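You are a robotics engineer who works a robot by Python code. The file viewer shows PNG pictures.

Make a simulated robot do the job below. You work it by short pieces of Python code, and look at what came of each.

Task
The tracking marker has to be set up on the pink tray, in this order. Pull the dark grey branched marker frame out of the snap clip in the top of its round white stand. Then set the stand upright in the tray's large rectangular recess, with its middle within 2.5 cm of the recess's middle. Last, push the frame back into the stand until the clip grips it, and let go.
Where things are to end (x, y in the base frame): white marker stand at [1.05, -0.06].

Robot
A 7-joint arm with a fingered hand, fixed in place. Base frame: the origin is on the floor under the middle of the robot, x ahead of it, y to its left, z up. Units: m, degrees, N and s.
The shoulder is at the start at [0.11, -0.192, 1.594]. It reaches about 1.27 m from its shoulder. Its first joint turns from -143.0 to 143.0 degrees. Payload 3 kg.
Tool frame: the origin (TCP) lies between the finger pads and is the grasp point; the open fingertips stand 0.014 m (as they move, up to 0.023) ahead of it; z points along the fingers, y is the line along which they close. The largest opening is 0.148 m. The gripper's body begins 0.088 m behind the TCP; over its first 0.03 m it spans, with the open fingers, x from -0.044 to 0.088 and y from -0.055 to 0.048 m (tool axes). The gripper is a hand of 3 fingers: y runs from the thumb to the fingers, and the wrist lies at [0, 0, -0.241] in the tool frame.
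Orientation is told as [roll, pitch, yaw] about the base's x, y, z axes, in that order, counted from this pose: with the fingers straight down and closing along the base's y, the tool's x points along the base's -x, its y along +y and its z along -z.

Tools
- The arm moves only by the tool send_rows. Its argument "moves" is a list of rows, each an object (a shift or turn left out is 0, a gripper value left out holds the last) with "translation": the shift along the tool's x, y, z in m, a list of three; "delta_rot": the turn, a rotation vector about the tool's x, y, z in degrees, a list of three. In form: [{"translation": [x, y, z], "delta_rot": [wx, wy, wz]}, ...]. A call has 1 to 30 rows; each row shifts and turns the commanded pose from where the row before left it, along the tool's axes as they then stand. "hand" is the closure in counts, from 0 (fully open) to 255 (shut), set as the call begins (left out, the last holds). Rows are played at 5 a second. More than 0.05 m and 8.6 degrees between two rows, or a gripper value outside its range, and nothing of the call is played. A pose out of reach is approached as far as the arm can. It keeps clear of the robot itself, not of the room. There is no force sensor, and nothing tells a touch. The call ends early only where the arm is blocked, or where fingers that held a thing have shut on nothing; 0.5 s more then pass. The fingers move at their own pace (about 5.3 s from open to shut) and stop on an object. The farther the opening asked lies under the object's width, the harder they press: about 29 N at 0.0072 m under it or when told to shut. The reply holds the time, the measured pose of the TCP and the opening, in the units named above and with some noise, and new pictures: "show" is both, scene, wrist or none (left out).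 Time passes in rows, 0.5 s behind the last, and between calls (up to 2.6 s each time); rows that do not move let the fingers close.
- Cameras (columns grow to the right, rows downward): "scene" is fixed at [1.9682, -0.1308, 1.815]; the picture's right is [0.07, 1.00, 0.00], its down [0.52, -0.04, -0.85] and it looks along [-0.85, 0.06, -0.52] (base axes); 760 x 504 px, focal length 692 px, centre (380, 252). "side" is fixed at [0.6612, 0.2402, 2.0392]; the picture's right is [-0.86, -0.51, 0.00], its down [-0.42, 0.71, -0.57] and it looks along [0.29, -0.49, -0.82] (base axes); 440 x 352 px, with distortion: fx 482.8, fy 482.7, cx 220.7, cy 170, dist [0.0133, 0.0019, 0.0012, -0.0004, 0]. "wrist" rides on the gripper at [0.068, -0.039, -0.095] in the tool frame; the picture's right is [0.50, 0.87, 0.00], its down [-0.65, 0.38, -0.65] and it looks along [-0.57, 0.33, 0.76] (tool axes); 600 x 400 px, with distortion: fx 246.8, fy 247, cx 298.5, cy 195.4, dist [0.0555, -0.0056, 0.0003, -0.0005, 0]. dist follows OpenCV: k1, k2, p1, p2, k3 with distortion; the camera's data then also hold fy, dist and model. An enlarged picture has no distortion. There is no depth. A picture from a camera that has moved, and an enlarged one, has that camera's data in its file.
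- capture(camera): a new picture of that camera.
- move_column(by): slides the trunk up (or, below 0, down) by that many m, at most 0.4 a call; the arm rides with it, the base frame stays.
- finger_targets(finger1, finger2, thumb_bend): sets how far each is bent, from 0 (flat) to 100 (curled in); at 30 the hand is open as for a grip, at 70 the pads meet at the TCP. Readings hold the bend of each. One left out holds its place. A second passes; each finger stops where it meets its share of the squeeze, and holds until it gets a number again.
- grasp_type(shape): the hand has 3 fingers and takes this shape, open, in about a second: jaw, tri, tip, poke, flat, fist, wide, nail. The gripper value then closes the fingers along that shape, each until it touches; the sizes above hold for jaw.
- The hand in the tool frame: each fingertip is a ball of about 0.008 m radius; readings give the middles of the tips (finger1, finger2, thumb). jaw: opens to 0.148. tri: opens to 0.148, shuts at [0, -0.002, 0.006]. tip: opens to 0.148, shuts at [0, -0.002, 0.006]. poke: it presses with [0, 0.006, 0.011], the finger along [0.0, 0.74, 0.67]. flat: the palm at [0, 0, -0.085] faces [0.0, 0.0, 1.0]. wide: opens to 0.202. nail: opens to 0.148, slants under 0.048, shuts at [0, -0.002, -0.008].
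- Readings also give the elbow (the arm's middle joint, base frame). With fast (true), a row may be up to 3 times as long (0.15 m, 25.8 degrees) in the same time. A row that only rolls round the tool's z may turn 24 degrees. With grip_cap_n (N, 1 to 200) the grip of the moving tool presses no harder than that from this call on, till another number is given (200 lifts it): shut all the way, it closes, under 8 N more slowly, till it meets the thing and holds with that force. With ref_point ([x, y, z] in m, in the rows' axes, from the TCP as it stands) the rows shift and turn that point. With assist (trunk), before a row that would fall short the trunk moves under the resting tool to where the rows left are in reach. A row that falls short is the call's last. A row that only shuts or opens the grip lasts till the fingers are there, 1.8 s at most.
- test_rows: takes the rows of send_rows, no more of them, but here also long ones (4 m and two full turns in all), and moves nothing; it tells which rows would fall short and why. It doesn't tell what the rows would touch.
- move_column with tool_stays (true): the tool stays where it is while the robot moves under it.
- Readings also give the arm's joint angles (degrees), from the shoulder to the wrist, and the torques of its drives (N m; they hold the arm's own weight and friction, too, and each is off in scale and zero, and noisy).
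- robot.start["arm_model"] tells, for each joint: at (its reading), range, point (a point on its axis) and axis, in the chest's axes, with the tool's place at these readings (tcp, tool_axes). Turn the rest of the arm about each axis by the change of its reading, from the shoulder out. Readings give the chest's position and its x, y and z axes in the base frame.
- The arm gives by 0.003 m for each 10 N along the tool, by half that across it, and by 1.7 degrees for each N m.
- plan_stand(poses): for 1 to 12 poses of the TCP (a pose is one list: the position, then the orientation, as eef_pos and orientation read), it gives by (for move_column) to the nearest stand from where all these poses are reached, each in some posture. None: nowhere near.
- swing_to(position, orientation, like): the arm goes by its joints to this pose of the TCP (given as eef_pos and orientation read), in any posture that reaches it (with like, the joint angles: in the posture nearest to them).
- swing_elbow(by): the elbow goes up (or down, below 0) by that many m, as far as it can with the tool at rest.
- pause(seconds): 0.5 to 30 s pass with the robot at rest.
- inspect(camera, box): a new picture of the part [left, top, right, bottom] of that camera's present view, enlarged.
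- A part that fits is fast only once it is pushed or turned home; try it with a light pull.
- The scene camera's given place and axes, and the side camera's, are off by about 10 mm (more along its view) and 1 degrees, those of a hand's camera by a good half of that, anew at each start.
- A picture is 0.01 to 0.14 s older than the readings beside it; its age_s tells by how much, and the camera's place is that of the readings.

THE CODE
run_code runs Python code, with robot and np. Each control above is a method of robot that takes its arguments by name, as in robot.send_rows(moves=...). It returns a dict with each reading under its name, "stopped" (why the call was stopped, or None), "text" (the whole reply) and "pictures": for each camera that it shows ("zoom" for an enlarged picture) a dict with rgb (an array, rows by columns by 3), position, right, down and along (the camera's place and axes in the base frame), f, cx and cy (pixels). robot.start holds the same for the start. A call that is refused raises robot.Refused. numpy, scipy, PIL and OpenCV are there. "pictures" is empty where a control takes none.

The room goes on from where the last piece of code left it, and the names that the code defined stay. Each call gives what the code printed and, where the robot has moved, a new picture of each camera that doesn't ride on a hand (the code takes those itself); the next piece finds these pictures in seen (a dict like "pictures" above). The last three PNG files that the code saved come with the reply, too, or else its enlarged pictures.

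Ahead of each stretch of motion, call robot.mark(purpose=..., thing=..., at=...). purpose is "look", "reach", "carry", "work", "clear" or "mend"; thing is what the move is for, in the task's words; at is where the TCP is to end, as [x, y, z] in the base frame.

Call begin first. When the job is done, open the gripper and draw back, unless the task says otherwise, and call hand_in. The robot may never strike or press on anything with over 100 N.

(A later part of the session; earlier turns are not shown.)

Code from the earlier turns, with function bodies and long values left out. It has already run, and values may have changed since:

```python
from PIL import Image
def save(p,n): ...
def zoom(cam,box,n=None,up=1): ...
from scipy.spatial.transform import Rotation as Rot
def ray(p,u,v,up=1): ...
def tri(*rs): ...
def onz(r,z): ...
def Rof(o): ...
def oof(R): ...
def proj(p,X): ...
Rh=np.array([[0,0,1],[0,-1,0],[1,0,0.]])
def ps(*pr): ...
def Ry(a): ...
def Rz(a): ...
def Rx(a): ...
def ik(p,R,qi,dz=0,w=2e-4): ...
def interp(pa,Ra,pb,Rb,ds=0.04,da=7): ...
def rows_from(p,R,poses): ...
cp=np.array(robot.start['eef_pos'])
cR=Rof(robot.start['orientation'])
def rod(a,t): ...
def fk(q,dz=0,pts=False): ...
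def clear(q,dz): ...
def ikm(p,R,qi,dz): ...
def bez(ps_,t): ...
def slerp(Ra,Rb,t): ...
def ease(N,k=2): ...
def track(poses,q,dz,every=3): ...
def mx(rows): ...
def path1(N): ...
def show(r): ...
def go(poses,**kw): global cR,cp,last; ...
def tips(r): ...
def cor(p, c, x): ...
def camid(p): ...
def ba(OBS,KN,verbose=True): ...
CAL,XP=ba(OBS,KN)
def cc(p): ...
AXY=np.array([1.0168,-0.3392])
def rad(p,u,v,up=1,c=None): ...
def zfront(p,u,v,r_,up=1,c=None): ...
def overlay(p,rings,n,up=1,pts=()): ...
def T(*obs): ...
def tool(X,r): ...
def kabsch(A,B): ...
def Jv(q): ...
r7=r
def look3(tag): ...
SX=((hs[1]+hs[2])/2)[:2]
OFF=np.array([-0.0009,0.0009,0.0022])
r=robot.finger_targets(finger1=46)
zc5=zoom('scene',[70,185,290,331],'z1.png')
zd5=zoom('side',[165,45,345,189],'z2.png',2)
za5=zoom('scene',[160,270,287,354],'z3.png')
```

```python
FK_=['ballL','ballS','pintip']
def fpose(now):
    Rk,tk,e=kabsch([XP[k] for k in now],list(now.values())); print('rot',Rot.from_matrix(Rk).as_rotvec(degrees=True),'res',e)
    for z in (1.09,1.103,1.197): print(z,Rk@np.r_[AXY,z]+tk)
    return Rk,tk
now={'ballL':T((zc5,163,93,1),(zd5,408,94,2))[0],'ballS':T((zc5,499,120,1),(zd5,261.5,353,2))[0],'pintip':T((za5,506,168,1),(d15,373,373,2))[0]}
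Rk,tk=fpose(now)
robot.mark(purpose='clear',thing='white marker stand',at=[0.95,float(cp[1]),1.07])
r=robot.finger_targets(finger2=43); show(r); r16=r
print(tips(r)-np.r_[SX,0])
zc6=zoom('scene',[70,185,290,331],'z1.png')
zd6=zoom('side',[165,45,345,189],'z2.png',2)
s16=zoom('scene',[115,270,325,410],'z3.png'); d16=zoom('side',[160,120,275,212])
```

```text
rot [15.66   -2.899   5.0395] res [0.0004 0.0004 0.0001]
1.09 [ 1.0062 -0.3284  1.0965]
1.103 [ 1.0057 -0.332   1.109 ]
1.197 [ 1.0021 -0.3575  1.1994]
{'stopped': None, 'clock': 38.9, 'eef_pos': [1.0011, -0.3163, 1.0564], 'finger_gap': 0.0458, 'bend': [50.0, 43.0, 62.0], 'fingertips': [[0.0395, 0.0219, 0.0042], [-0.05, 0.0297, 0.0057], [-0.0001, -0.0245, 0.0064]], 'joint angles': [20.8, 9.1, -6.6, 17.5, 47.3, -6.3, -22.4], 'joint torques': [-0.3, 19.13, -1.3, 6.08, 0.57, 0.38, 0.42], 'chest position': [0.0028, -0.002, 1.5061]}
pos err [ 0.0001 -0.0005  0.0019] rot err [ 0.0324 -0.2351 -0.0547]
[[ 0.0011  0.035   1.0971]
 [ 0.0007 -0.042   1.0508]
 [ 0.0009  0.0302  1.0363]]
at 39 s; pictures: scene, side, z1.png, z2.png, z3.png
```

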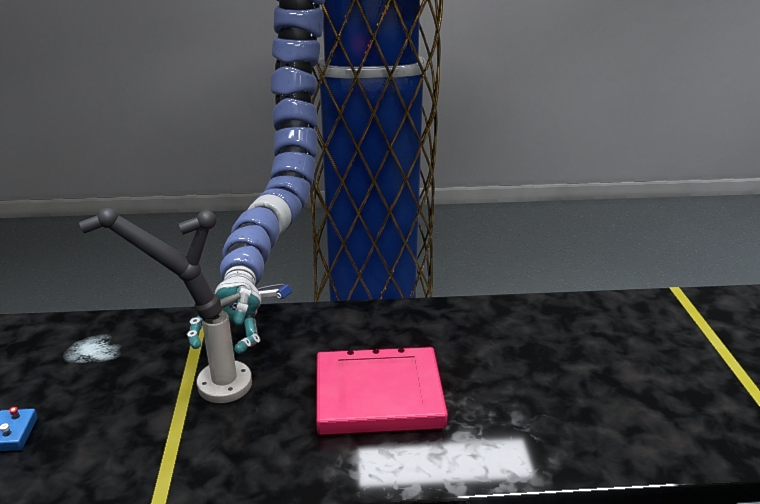

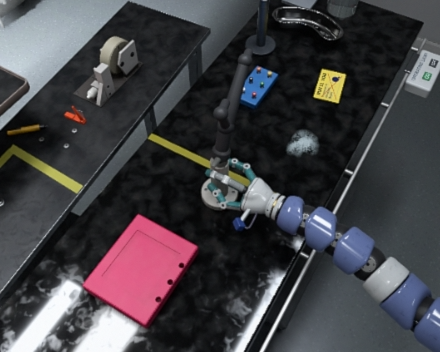

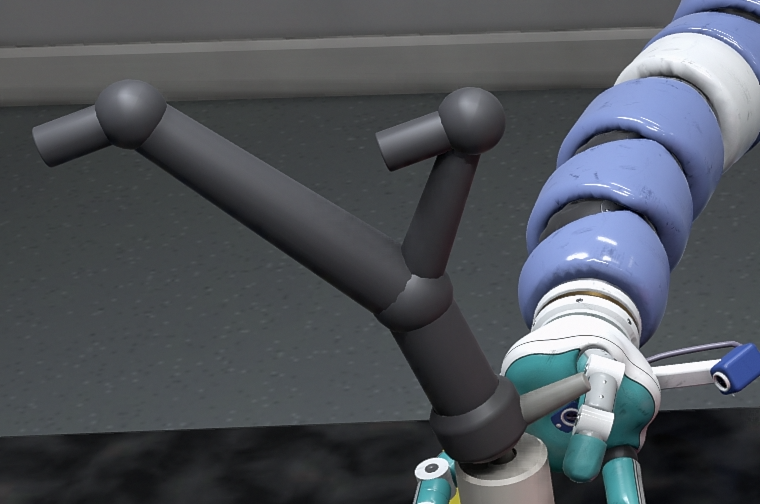

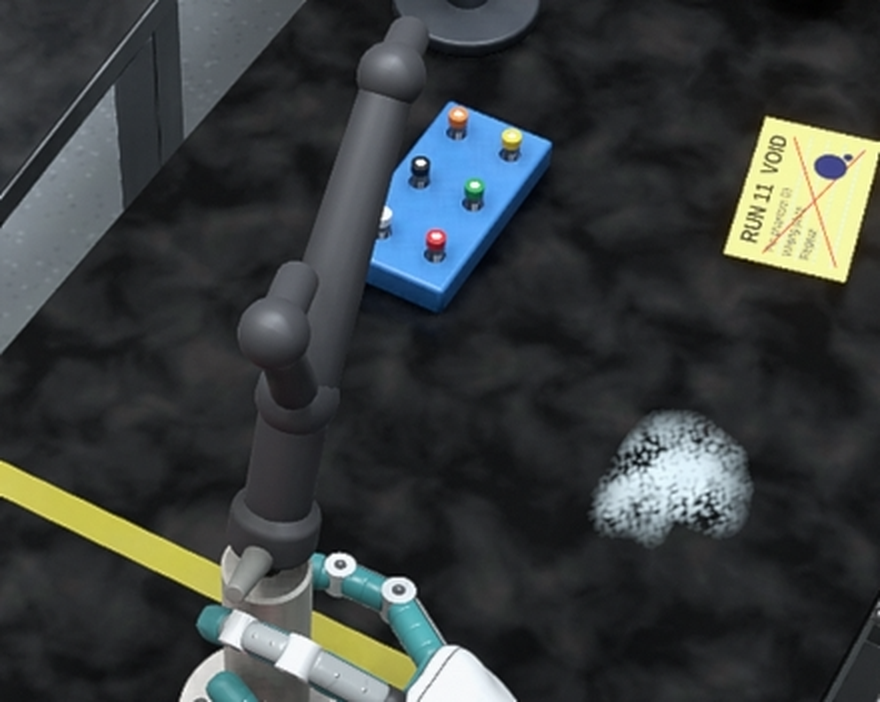

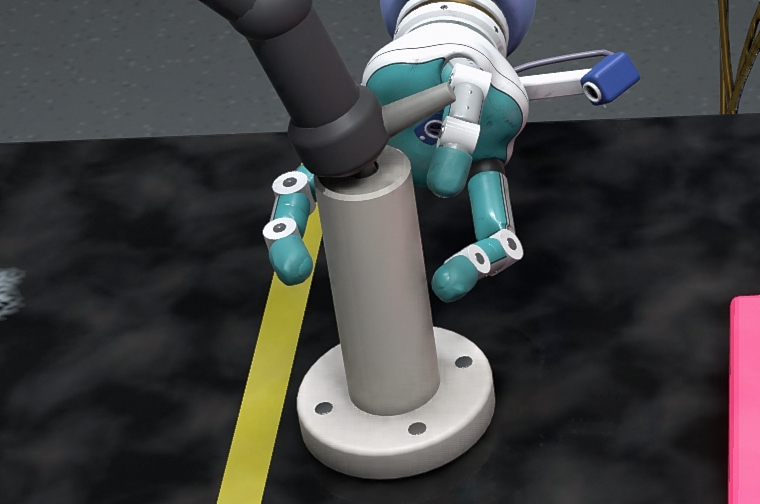

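```python
zc7=zoom('scene',[70,185,290,331],'z1.png')
zd7=zoom('side',[165,45,345,189],'z2.png',2)
zb7=zoom('side',[180,125,275,201],'z3.png',2)
print(np.abs(zc7['rgb'].astype(int)-zc6['rgb']).mean())
```

```text
0.7988164856585909
at 39 s; pictures: z1.png, z2.png, z3.png
```

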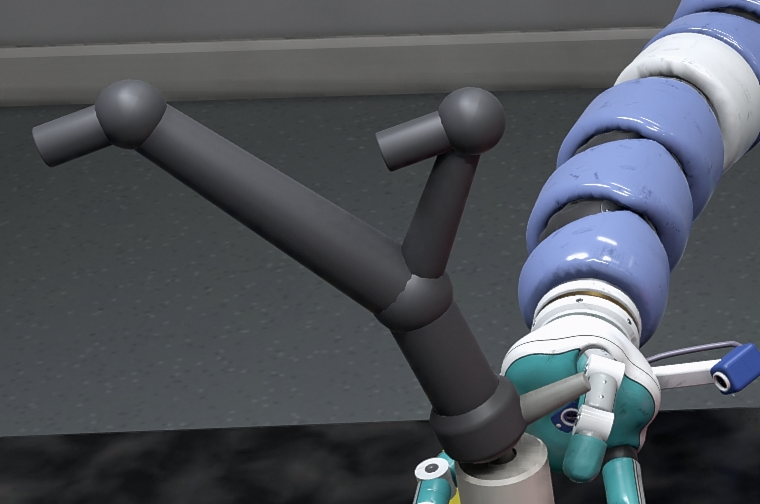

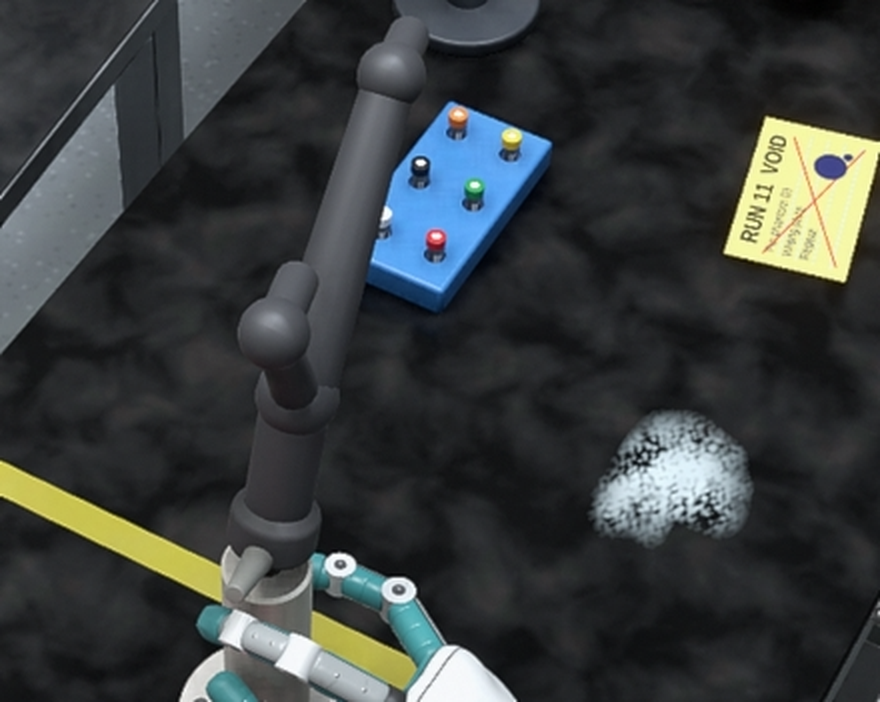

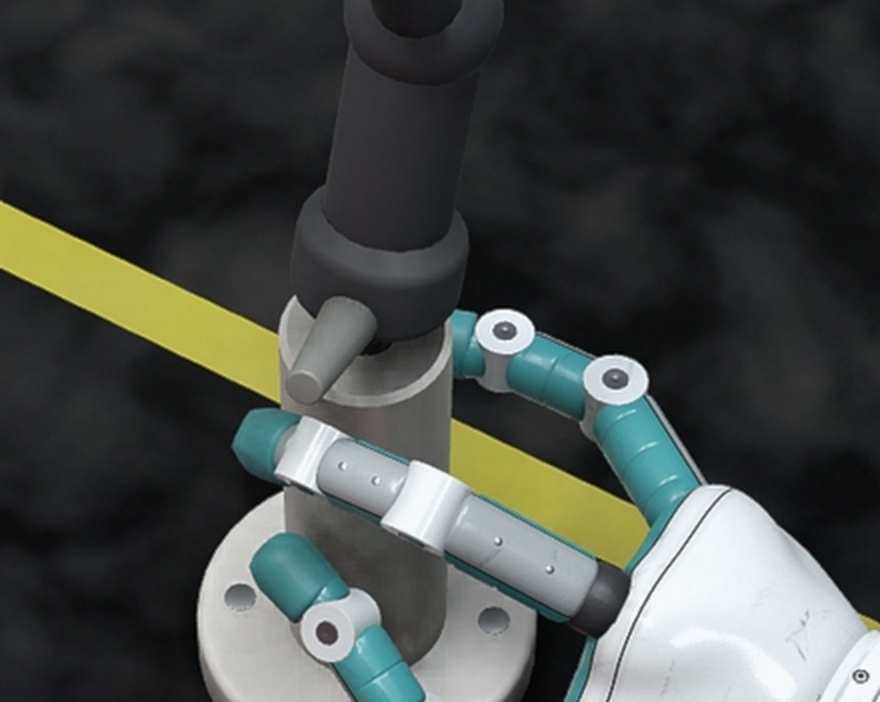

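```python
now={'ballL':T((zc7,130.5,114,1),(zd7,392,73,2))[0],'ballS':T((zc7,472,121,1),(zd7,273.5,333,2))[0],'pintip':T((s16,451,91,1),(zb7,304,387,2))[0]}
print(now); Rk,tk=fpose(now)
hs=[onz(ray(cc(s16),*uv),0.9689) for uv in ((417,428.5),(463.5,362),(324,408))]; SX=((hs[1]+hs[2])/2)[:2]; print('stand',SX)
print('tips',tips(r16), 'in frame coords',(tips(r16)-tk)@Rk-np.r_[AXY,0])
JF=np.array([1.0167,-0.3392,1.197])
RG=Rx(-35.1)@Rh; PG=JF+[-0.004,0.0048,0.0018]      # grip in the frame's own (start) coordinates
Rg=Rk@RG; pg=Rk@PG+tk; print(pg,Rg[:,2])
ppre=pg-0.05*Rg[:,2]-OFF
p0=cp.copy(); R0_=cR.copy(); poses=[]
for t in ease(16,2):
    s_=np.clip((t-0.25)/0.75,0,1); s_=s_*s_*(3-2*s_)
    poses.append((bez([p0,p0+[-0.06,0,0.0],p0+[-0.085,0,0.0],ppre+[-0.025,0,-0.01],ppre],t),slerp(R0_,Rg,s_)))
rows=rows_from(cp,cR,poses); print(mx(rows)); print(robot.test_rows(moves=rows)['text'])
FT=np.array(r7['fingertips'])
def segd(X,a,b):
    t=np.clip((X-a)@(b-a)/((b-a)@(b-a)),0,1); return np.linalg.norm(X-a-t*(b-a))
def framed(X):
    Y=(X-tk)@Rk
    return min(segd(Y,JF,XP['ballL'])-.0168,segd(Y,JF,XP['ballS'])-.012,segd(Y,JF,JF-[0,0,.07])-.019,segd(Y,JF-[0,0,.07],JF-[0,0,.085])-.023,segd(Y,JF-[0,0,.0795],XP['pintip'])-.0075,segd(X,np.r_[SX,.96],np.r_[SX,1.10])-.0225)
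for p,R in poses: print(p,[round(framed(p+OFF+R@f)-0.009,4) for f in FT])
print('in',[round(framed(pg+Rg@f)-0.009,4) for f in FT])
```

```text
{'ballL': array([ 1.0174, -0.4708,  1.3068]), 'ballS': array([ 0.9944, -0.3286,  1.2853]), 'pintip': array([ 0.9942, -0.2922,  1.1392])}
rot [17.1173 -0.7926  9.6748] res [0.0004 0.0005 0.0002]
1.09 [ 1.0031 -0.3352  1.0969]
1.103 [ 1.0033 -0.339   1.1093]
1.197 [ 1.0043 -0.3666  1.1992]
stand [ 1.0033 -0.3369]
tips [[ 1.0069 -0.2972  1.0971]
 [ 1.0065 -0.3742  1.0508]
 [ 1.0067 -0.302   1.0363]] in frame coords [[ 0.01    0.0352  1.0791]
 [-0.0048 -0.0508  1.0574]
 [ 0.0067  0.013   1.0223]]
[ 0.9995 -0.3633  1.2021] [0.9858 0.1635 0.0385]
(np.float64(0.0192), np.float64(5.3))
every row is in reach
fingertips at the last pose, as now bent (base frame): [[0.954, -0.38, 1.243], [0.965, -0.413, 1.161], [0.953, -0.348, 1.192]]
[ 0.9954 -0.3158  1.0545] [np.float64(0.0128), np.float64(0.0042), np.float64(0.0248)]
[ 0.9849 -0.3159  1.0547] [np.float64(0.0119), np.float64(0.0066), np.float64(0.0267)]
[ 0.971  -0.3164  1.0559] [np.float64(0.0153), np.float64(0.0138), np.float64(0.0314)]
[ 0.9592 -0.3177  1.059 ] [np.float64(0.0207), np.float64(0.0227), np.float64(0.0368)]
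[ 0.9494 -0.32    1.0644] [np.float64(0.0258), np.float64(0.0314), np.float64(0.0417)]
[ 0.9417 -0.3234  1.0725] [np.float64(0.0308), np.float64(0.039), np.float64(0.0461)]
[ 0.936  -0.3279  1.0834] [np.float64(0.0371), np.float64(0.0453), np.float64(0.0496)]
[ 0.9323 -0.3335  1.0969] [np.float64(0.0426), np.float64(0.0502), np.float64(0.0518)]
[ 0.9303 -0.34    1.1125] [np.float64(0.0455), np.float64(0.0535), np.float64(0.0524)]
[ 0.9301 -0.347   1.1297] [np.float64(0.0441), np.float64(0.053), np.float64(0.0515)]
[ 0.9316 -0.3541  1.1475] [np.float64(0.0416), np.float64(0.0516), np.float64(0.0505)]
[ 0.9345 -0.3609  1.1647] [np.float64(0.0415), np.float64(0.0508), np.float64(0.0474)]
[ 0.9389 -0.3667  1.18  ] [np.float64(0.0401), np.float64(0.0488), np.float64(0.0492)]
[ 0.9445 -0.3708  1.1917] [np.float64(0.0387), np.float64(0.0444), np.float64(0.0478)]
[ 0.9488 -0.3722  1.1966] [np.float64(0.036), np.float64(0.0412), np.float64(0.0448)]
[ 0.9511 -0.3724  1.198 ] [np.float64(0.0343), np.float64(0.0396), np.float64(0.0431)]
in [np.float64(0.0103), np.float64(0.0198), np.float64(0.0239)]
at 39 s; pictures: scene, side
```

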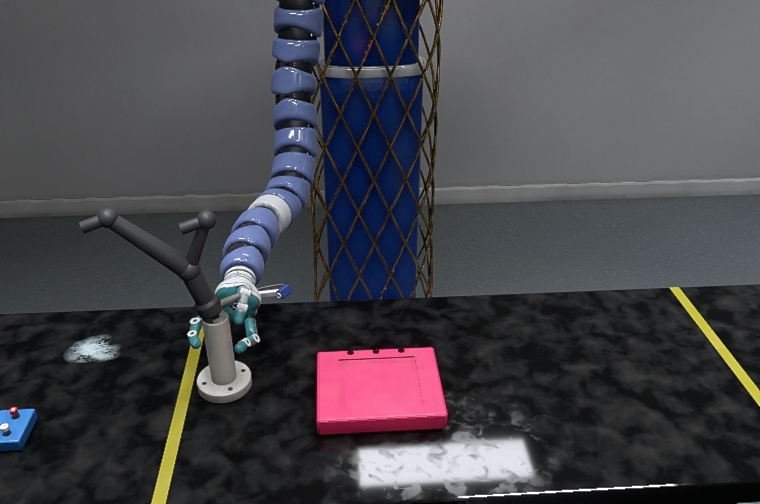

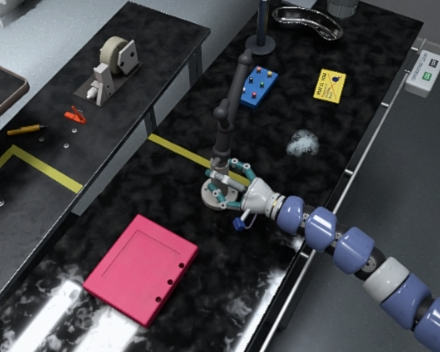

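```python
robot.mark(purpose='reach',thing='dark grey branched marker frame',at=[float(a) for a in pg])
r=go(poses[:4])
r=go(poses[4:],hand=84); r17=r
zc8=zoom('scene',[70,185,290,331],'z1.png')
zd8=zoom('side',[165,45,345,189],'z2.png',2)
```

```text
{'stopped': None, 'clock': 40.2, 'eef_pos': [0.958, -0.3166, 1.0608], 'finger_gap': 0.0457, 'bend': [50.0, 43.0, 62.0], 'fingertips': [[0.0395, 0.0219, 0.0042], [-0.05, 0.0297, 0.0057], [-0.0004, -0.0229, 0.006]], 'joint angles': [23.1, 6.8, -8.3, 20.3, 40.0, -8.2, -18.2], 'joint torques': [-1.44, 18.5, -1.77, 6.21, 0.73, 0.43, 0.35], 'chest position': [0.0025, -0.002, 1.5061]}
pos err [-0.0012  0.0011  0.0018] rot err [ 0.0345 -0.1543 -0.2959]
{'stopped': None, 'clock': 43.0, 'eef_pos': [0.9502, -0.3722, 1.2002], 'finger_gap': 0.0975, 'bend': [43.0, 43.0, 45.0], 'fingertips': [[0.0505, 0.0296, 0.0069], [-0.05, 0.0297, 0.0057], [0.0003, -0.0572, 0.0057]], 'joint angles': [43.6, 7.8, -19.7, 21.9, 37.5, -17.8, 7.1], 'joint torques': [-0.3, 17.1, -4.47, 5.12, 1.76, 0.41, 0.41], 'chest position': [0.0027, -0.0023, 1.5066]}
pos err [-0.0009  0.0002  0.0022] rot err [-0.0245 -0.0829 -0.1537]
at 43 s; pictures: scene, side, z1.png, z2.png
```

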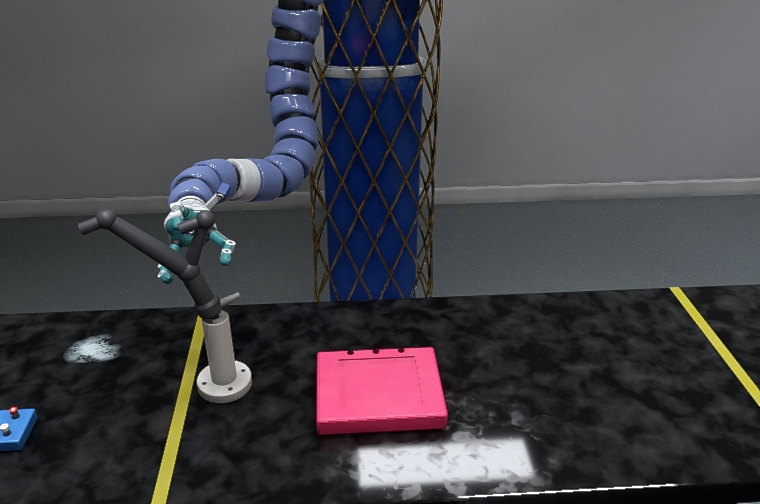

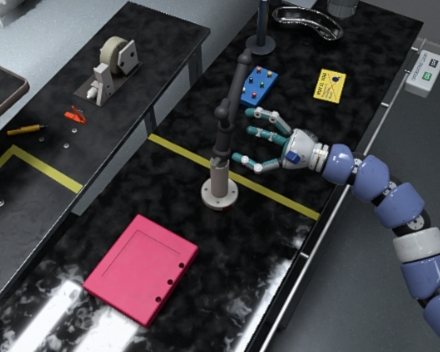

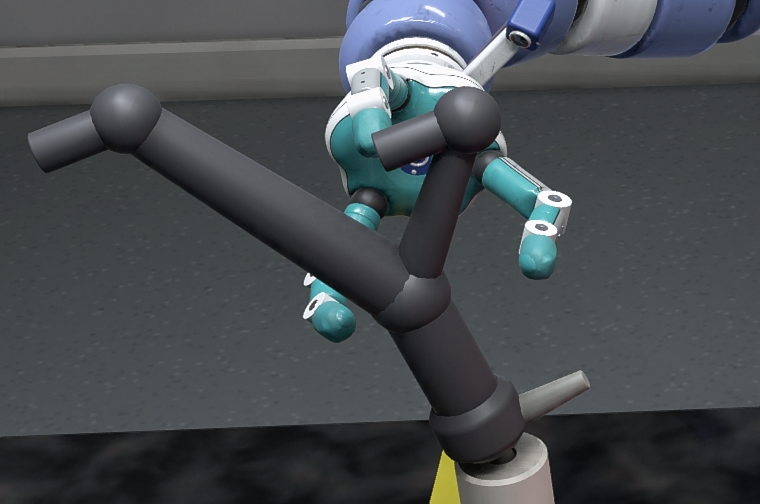

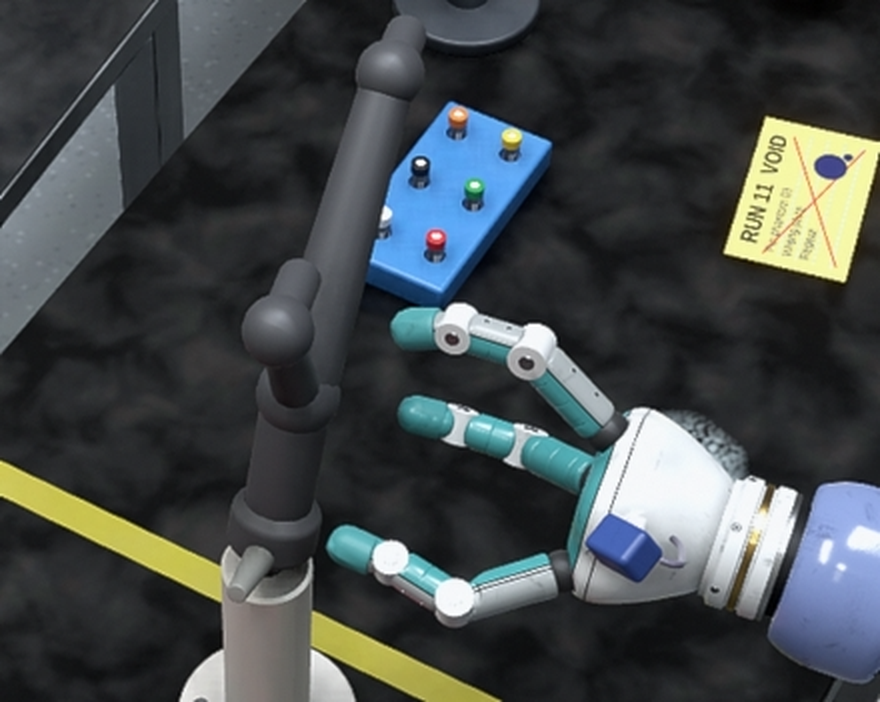

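```python
now={'ballL':T((zc8,126,118.5,1),(zd8,390,71,2))[0],'ballS':T((zc8,467.5,121,1),(zd8,277.5,330.5,2))[0],'pintip':now['pintip']+[-0.0008,-0.0002,0.0003]}
Rk,tk=fpose(now)
Rg=Rk@RG; pg=Rk@PG+tk+[0,-0.0003,0]
p0=cp.copy(); R0_=cR.copy(); pn=pg-OFF
r=go([(p0+(pn-p0)*t,slerp(R0_,Rg,t)) for t in ease(6,2)],hand=100)
print((tips(r)-tk)@Rk-JF)
r=go([(cp,cR)]*3,hand=255); r18=r
print((tips(r)-tk)@Rk-JF)
zc9=zoom('scene',[70,185,290,331],'z1.png')
zd9=zoom('side',[165,45,345,189],'z2.png',2)
w18=robot.capture(camera='wrist')['pictures']['wrist']; Image.fromarray(w18['rgb']).resize((1200,800),Image.LANCZOS).save('z3.png')
```

```text
rot [17.6868 -0.9317 10.8023] res [0.0005 0.0005 0.0003]
1.09 [ 1.0034 -0.335   1.0969]
1.103 [ 1.0035 -0.339   1.1092]
1.197 [ 1.0047 -0.3675  1.1988]
{'stopped': None, 'clock': 44.6, 'eef_pos': [1.0009, -0.366, 1.2008], 'finger_gap': 0.0886, 'bend': [46.0, 46.0, 45.0], 'fingertips': [[0.0451, 0.026, 0.0059], [-0.0451, 0.0265, 0.0058], [0.0001, -0.0529, 0.0056]], 'joint angles': [44.8, 10.5, -19.4, 18.2, 42.1, -15.2, 4.2], 'joint torques': [-0.65, 18.56, -4.49, 6.62, 1.59, 0.08, 0.41], 'chest position': [0.003, -0.0024, 1.5066]}
pos err [ 0.0002 -0.0005  0.0012] rot err [-0.025  -0.0027  0.1011]
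[[ 0.0026  0.0074  0.0532]
 [ 0.0026 -0.0449 -0.0202]
 [ 0.0022  0.0461 -0.029 ]]
{'stopped': None, 'clock': 48.3, 'eef_pos': [1.0009, -0.3649, 1.2016], 'finger_gap': 0.0393, 'bend': [58.0, 60.0, 62.0], 'fingertips': [[0.0264, 0.0155, 0.0045], [-0.0236, 0.0132, 0.0046], [-0.0003, -0.0203, 0.0047]], 'joint angles': [44.8, 10.5, -19.5, 18.1, 42.1, -15.2, 4.3], 'joint torques': [-0.02, 17.45, -3.94, 5.42, 1.43, 0.45, 0.28], 'chest position': [0.003, -0.0023, 1.5066]}
pos err [0.0002 0.0006 0.002 ] rot err [ 0.1936 -0.0251  0.0153]
[[ 0.0014  0.0064  0.0324]
 [ 0.0015 -0.0203 -0.01  ]
 [ 0.0016  0.0205 -0.01  ]]
at 48 s; pictures: scene, side, z1.png, z2.png, z3.png
```

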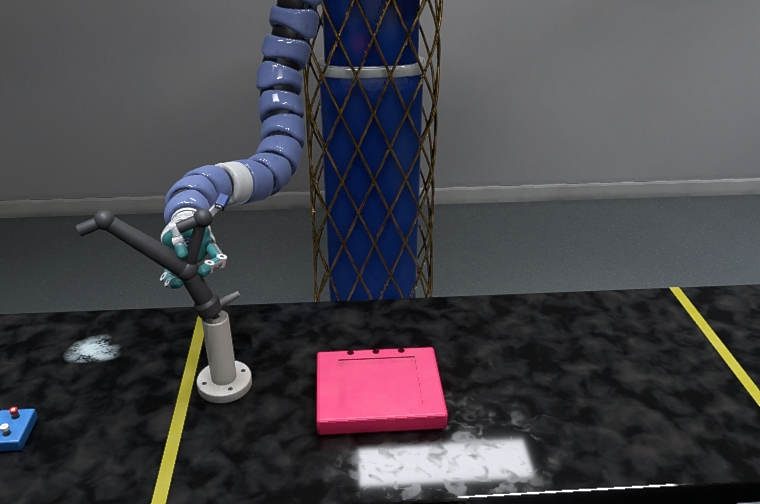

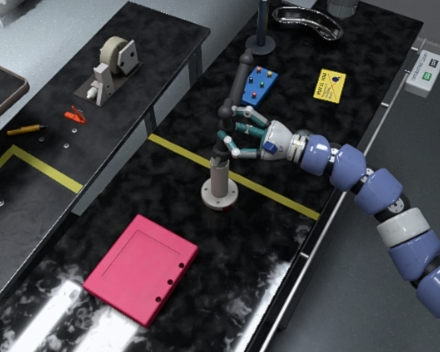

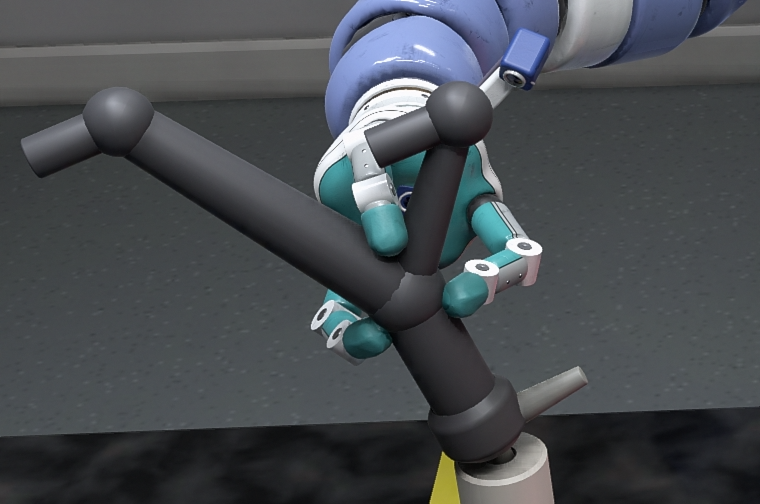

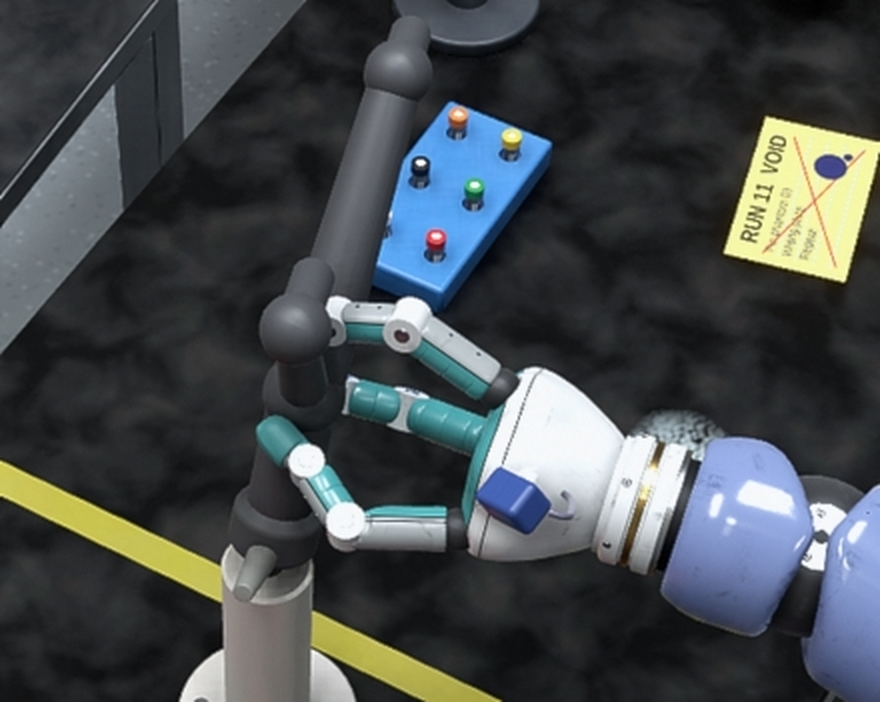

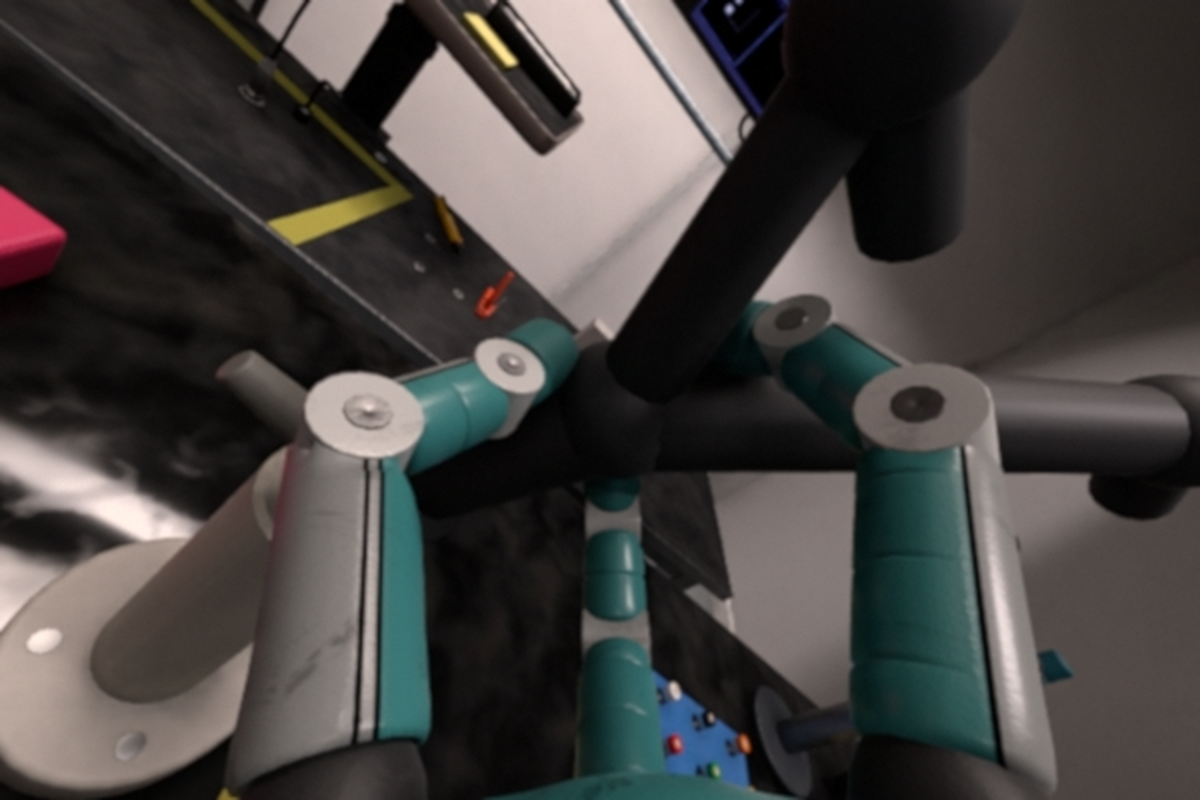

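```python
now={'ballL':T((zc9,118.5,121.5,1),(zd9,397.5,71,2))[0],'ballS':T((zc9,459.5,114.5,1),(zd9,295,327,2))[0],'pintip':T((zc9,582,375,1),(zd9,245,591,2))[0]}
Rk,tk=fpose(now); print((tips(r18)-tk)@Rk-JF)
piv=Rk@np.r_[AXY,1.095]+tk
p0=cp.copy(); R0_=cR.copy(); poses=[]
for t,h in ((0.08,0.0005),(0.25,0.0012),(0.45,0.0025),(0.65,0.005),(0.82,0.010),(0.94,0.018),(1,0.028),(1,0.038),(1,0.045)):
    Rt=slerp(np.eye(3),Rk.T,t); poses.append((piv+[0,0,h]+Rt@(p0-piv),Rt@R0_))
robot.mark(purpose='work',thing='dark grey branched marker frame: pull it out of the stand',at=[float(a) for a in poses[-1][0]])
r=go(poses); r19=r
zc10=zoom('scene',[70,140,330,313],'z1.png')
zd10=zoom('side',[150,40,330,184],'z2.png',2)
za10=zoom('scene',[150,250,277,334],'z3.png')
```

```text
rot [18.6283 -2.1772 12.7762] res [0.0002 0.0004 0.0002]
1.09 [ 1.0026 -0.336   1.0972]
1.103 [ 1.0025 -0.3401  1.1095]
1.197 [ 1.0024 -0.3703  1.1985]
[[ 0.0051  0.009   0.0316]
 [ 0.0035 -0.0184 -0.0103]
 [ 0.0051  0.0224 -0.011 ]]
{'stopped': None, 'clock': 50.6, 'eef_pos': [1.0003, -0.3322, 1.2485], 'finger_gap': 0.0393, 'bend': [58.0, 60.0, 62.0], 'fingertips': [[0.0256, 0.0146, 0.0038], [-0.0236, 0.0132, 0.0046], [-0.0003, -0.0203, 0.0047]], 'joint angles': [32.4, 9.8, -21.5, 22.3, 5.8, -13.8, 13.1], 'joint torques': [-0.69, 20.27, -4.35, 7.4, 1.14, 1.54, 0.47], 'chest position': [0.0031, -0.002, 1.5066]}
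pos err [-0.0017  0.0002  0.0001] rot err [ 0.1996  0.1727 -0.039 ]
at 51 s; pictures: scene, side, z1.png, z2.png, z3.png
```

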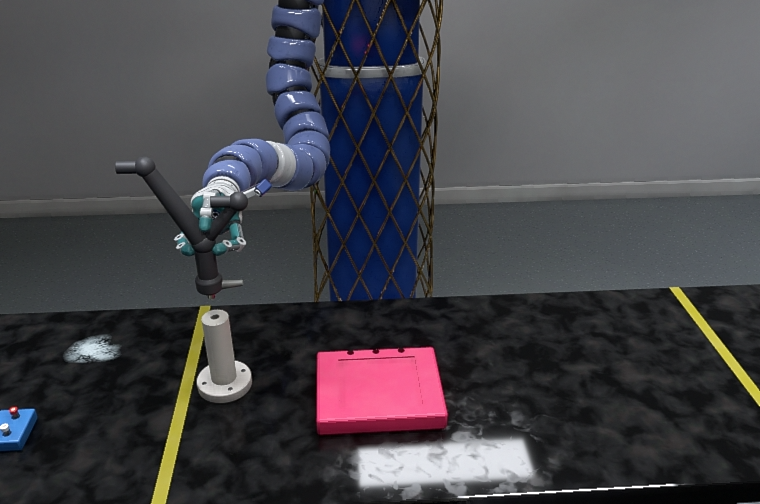

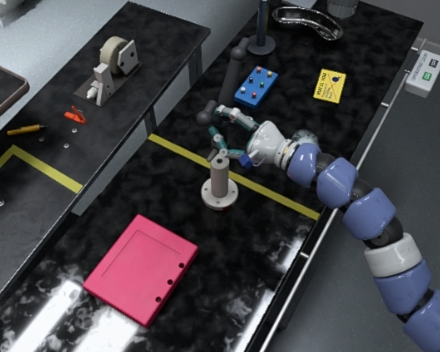

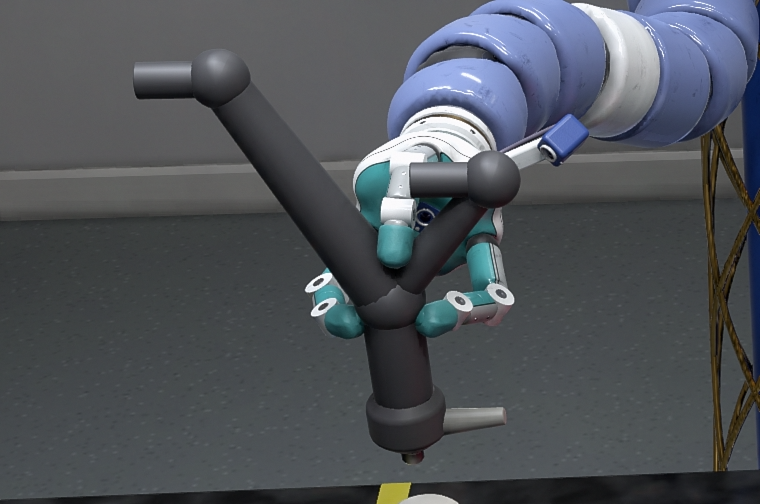

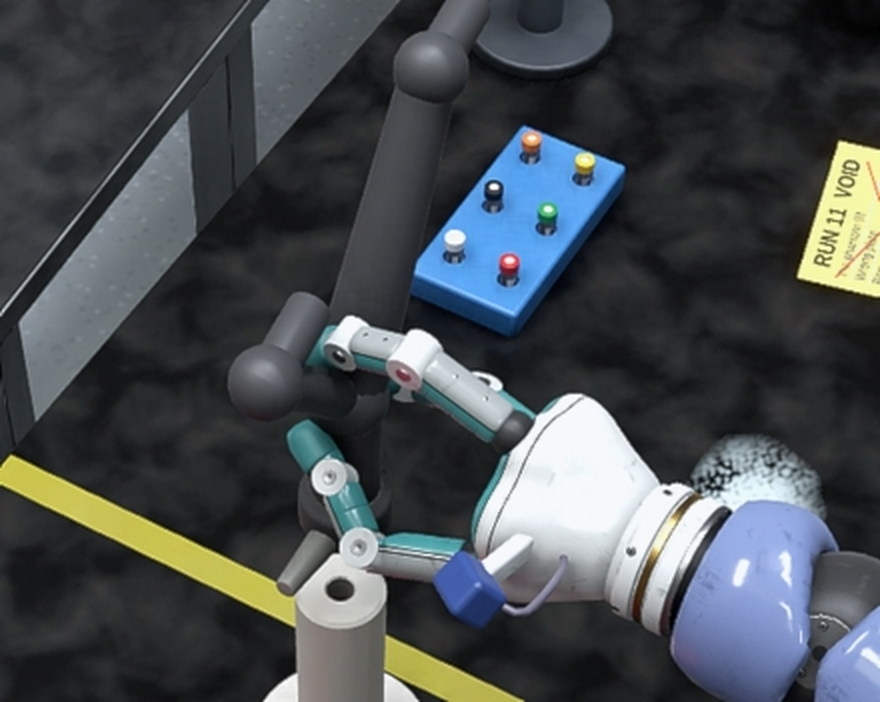

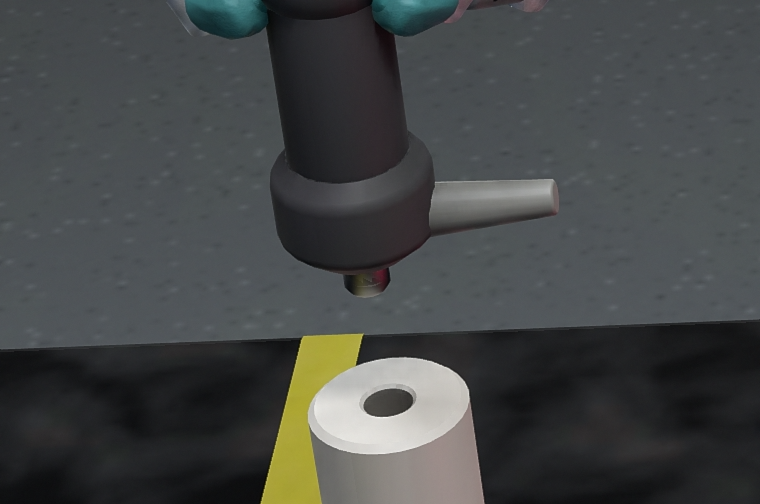

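```python
now={'ballL':T((zc10,220.5,78,1),(zd10,431.5,67,2))[0],'ballS':T((zc10,492,179,1),(zd10,265,383,2))[0],'pintip':T((za10,555,197,1),(zd10,286,586,2))[0]}
Rk,tk=fpose(now); print((tips(r19)-tk)@Rk-JF)
pc=(Rk@np.r_[AXY,1.092]+tk)
print('plug',rad(za10,344,282,c=pc[:2]),rad(za10,390,278,c=pc[:2]),zfront(za10,368,297,.004,c=pc[:2])-(pc[2]-1.092))
print('socket',T((za10,388,400,1),(zd10,340,588,2)),[onz(ray(cc(za10),*uv),1.103) for uv in ((359,404),(417,396),(364,405),(413,399))])
# frame pose in the commanded tool frame
Rin=cR.T@Rk; jin=cR.T@(Rk@JF+tk-cp)
RL=Rx(-0.96)@Ry(92.0); JL=np.array([0.872,-0.50,0.950+0.0195])
Rlay=RL@Rin.T; play=JL-Rlay@jin; print(play,Rlay[:,2])
p0=cp.copy(); R0_=cR.copy(); pn=play+[0,0,0.006]; poses=[]
ts=ease(24,3)
for t in ts:
    s_=np.clip(t/0.85,0,1); s_=0.5*s_+0.5*s_*s_*(3-2*s_)
    poses.append((bez([p0,p0+[-0.04,-0.10,0.01],pn+[0,-0.01,0.16],pn+[0,0,0.04],pn],t),slerp(R0_,Rlay,s_)))
rows=rows_from(cp,cR,poses); print(mx(rows)); print(robot.test_rows(moves=rows)['text'])
FP={'plug':np.r_[AXY,1.09],'pin':XP['pintip'],'L':XP['ballL'],'S':XP['ballS']}
for p,R in poses[::2]:
    W={k:p+R@(jin+Rin@(v-JF)) for k,v in FP.items()}
    print(p,{k:(round(float(segd(v,np.r_[SX,.96],np.r_[SX,1.1])),3),round(float(v[2]-.95),3)) for k,v in W.items()})
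q=track(poses,np.array(r19['joint angles']),0)
```

```text
rot [-0.2951 -0.0748  0.0137] res [0.0002 0.0003 0.0004]
1.09 [ 1.0007 -0.3384  1.1413]
1.103 [ 1.0007 -0.3383  1.1543]
1.197 [ 1.0006 -0.3379  1.2483]
[[ 0.0044  0.0085  0.0295]
 [ 0.0033 -0.0189 -0.0114]
 [ 0.0049  0.0218 -0.0119]]
plug (0.0061, 1.1438) (-0.0064, 1.1427) 1.0889320884284182
socket (array([ 1.0032, -0.3368,  1.1032]), np.float64(0.2)) [array([ 1.004 , -0.3451,  1.103 ]), array([ 1.0013, -0.3291,  1.103 ]), array([ 1.0046, -0.3436,  1.103 ]), array([ 1.0027, -0.3301,  1.103 ])]
[ 0.8721 -0.4946  0.9679] [-0.0536 -0.0542 -0.9971]
(np.float64(0.0215), np.float64(6.44))
every row is in reach
fingertips at the last pose, as now bent (base frame): [[0.901, -0.491, 0.97], [0.86, -0.519, 0.972], [0.86, -0.478, 0.971]]
[ 1.0001 -0.3372  1.2487] {'plug': (0.043, 0.192), 'pin': (0.084, 0.219), 'L': (0.292, 0.433), 'S': (0.227, 0.37)}
[ 0.9892 -0.3601  1.2473] {'plug': (0.056, 0.191), 'pin': (0.076, 0.218), 'L': (0.297, 0.431), 'S': (0.221, 0.368)}
[ 0.9694 -0.3936  1.2351] {'plug': (0.093, 0.181), 'pin': (0.08, 0.208), 'L': (0.296, 0.416), 'S': (0.205, 0.354)}
[ 0.9485 -0.4225  1.2132] {'plug': (0.137, 0.166), 'pin': (0.105, 0.191), 'L': (0.284, 0.386), 'S': (0.182, 0.328)}
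[ 0.9284 -0.4465  1.184 ] {'plug': (0.182, 0.149), 'pin': (0.14, 0.171), 'L': (0.265, 0.342), 'S': (0.154, 0.292)}
[ 0.9105 -0.4652  1.1501] {'plug': (0.221, 0.132), 'pin': (0.174, 0.149), 'L': (0.245, 0.288), 'S': (0.126, 0.247)}
[ 0.8958 -0.4789  1.1139] {'plug': (0.251, 0.115), 'pin': (0.202, 0.128), 'L': (0.229, 0.228), 'S': (0.107, 0.198)}
[ 0.8847 -0.4879  1.0774] {'plug': (0.272, 0.099), 'pin': (0.221, 0.106), 'L': (0.225, 0.167), 'S': (0.107, 0.148)}
[ 0.8775 -0.4928  1.043 ] {'plug': (0.283, 0.083), 'pin': (0.231, 0.085), 'L': (0.23, 0.11), 'S': (0.113, 0.101)}
[ 0.8736 -0.4947  1.0124] {'plug': (0.288, 0.066), 'pin': (0.236, 0.065), 'L': (0.232, 0.063), 'S': (0.117, 0.062)}
[ 0.8722 -0.4948  0.9876] {'plug': (0.289, 0.043), 'pin': (0.237, 0.041), 'L': (0.232, 0.036), 'S': (0.117, 0.036)}
[ 0.8721 -0.4946  0.9758] {'plug': (0.289, 0.031), 'pin': (0.237, 0.029), 'L': (0.232, 0.024), 'S': (0.117, 0.024)}
0 [ 1.    -0.337  1.249] [ 1.   -0.04 -0.03] [ 28.  10. -17.  23.   8. -14.  19.] 0.0 0.261
3 [ 0.98  -0.377  1.243] [ 0.98 -0.04 -0.17] [ 30.  11. -15.  25.   5. -19.  24.] 0.0 0.276
6 [ 0.949 -0.423  1.213] [ 0.9  -0.04 -0.43] [ 36.  12. -19.  25.  -6. -26.  23.] 0.0 0.299
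9 [ 0.919 -0.457  1.168] [ 0.72 -0.05 -0.7 ] [ 43.  14. -24.  23. -21. -32.  22.] 0.0 0.328
12 [ 0.896 -0.479  1.114] [ 0.45 -0.05 -0.89] [ 52.  17. -27.  17. -28. -34.  28.] 0.0 0.32
15 [ 0.881 -0.491  1.06 ] [ 0.17 -0.05 -0.98] [ 63.  27. -28.   3.  -9. -29.  46.] 0.0 0.283
18 [ 0.874 -0.495  1.012] [-0.04 -0.05 -1.  ] [ 37.  29. -11.  -0.  -4. -29.  41.] 0.0 0.238
21 [ 0.872 -0.495  0.98 ] [-0.05 -0.05 -1.  ] [ 25.  29.  -4.  -1.  -4. -28.  37.] 0.0 0.205
23 [ 0.872 -0.495  0.974] [-0.05 -0.05 -1.  ] [ 20.  28.   0.  -0.  -4. -28.  35.] 0.0 0.199
at 51 s; pictures: scene, side
```

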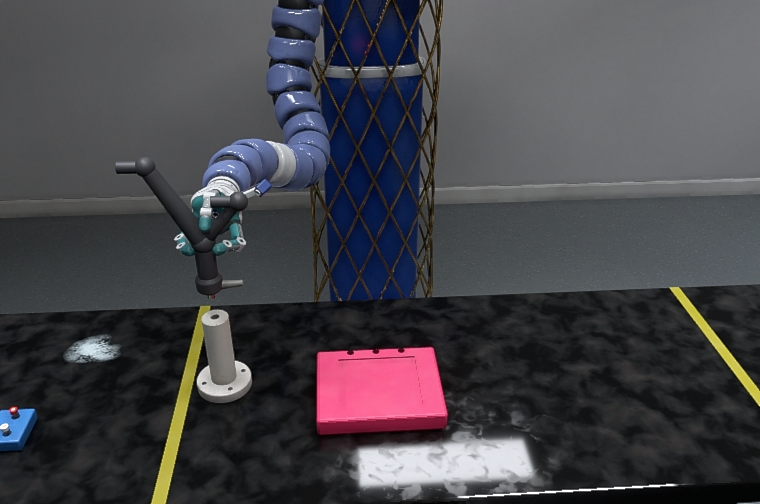

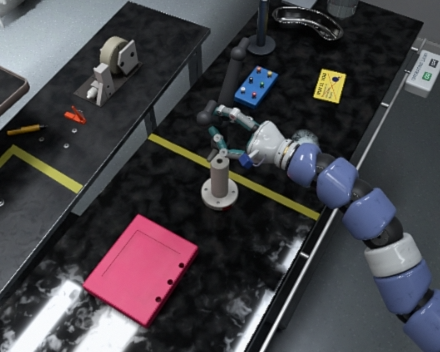

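```python
cp=cp+np.array([-0.0007,0.0005,0.0016]); OFF=np.zeros(3)
Rin=cR.T@Rk; jin=cR.T@(Rk@JF+tk-cp)
JL=np.array([0.866,-0.487,0.950+0.0195])
Rlay=RL@Rin.T; play=JL-Rlay@jin; print(play,jin)
p0=cp.copy(); R0_=cR.copy(); pn=play+[0,0,0.006]; poses=[]
for t in ease(24,3):
    s_=np.clip(t/0.9,0,1); s_=0.5*s_+0.5*s_*s_*(3-2*s_)
    poses.append((bez([p0,p0+[-0.04,-0.10,0.01],pn+[0,-0.01,0.16],pn+[0,0,0.04],pn],t),slerp(R0_,Rlay,s_)))
robot.mark(purpose='carry',thing='dark grey branched marker frame: lay it on the table while the stand is moved',at=[float(a) for a in play])
r=go(poses); r20=r; print(tips(r))
zc11=zoom('scene',[20,280,260,440],'z1.png')
zd11=zoom('side',[200,85,340,197],'z2.png',2)
w20=robot.capture(camera='wrist')['pictures']['wrist']; Image.fromarray(w20['rgb']).resize((1200,800),Image.LANCZOS).save('z3.png')
```

```text
[ 0.8677 -0.4811  0.9685] [-0.0049  0.0038 -0.0006]
{'stopped': None, 'clock': 55.9, 'eef_pos': [0.8675, -0.4798, 0.9742], 'finger_gap': 0.0391, 'bend': [58.0, 60.0, 62.0], 'fingertips': [[0.0256, 0.0146, 0.0038], [-0.0249, 0.0126, 0.0053], [-0.0003, -0.0203, 0.0047]], 'joint angles': [33.1, 25.2, -9.5, 4.7, -8.3, -32.3, 38.8], 'joint torques': [-0.6, 26.91, -0.34, 5.7, -0.44, 0.29, 0.35], 'chest position': [0.0038, -0.0032, 1.5078]}
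pos err [-0.0002  0.0013 -0.0003] rot err [ 0.2328 -0.0941  0.1419]
[[ 0.8966 -0.4769  0.9687]
 [ 0.8545 -0.5048  0.9708]
 [ 0.8551 -0.4638  0.9693]]
at 56 s; pictures: scene, side, z1.png, z2.png, z3.png
```

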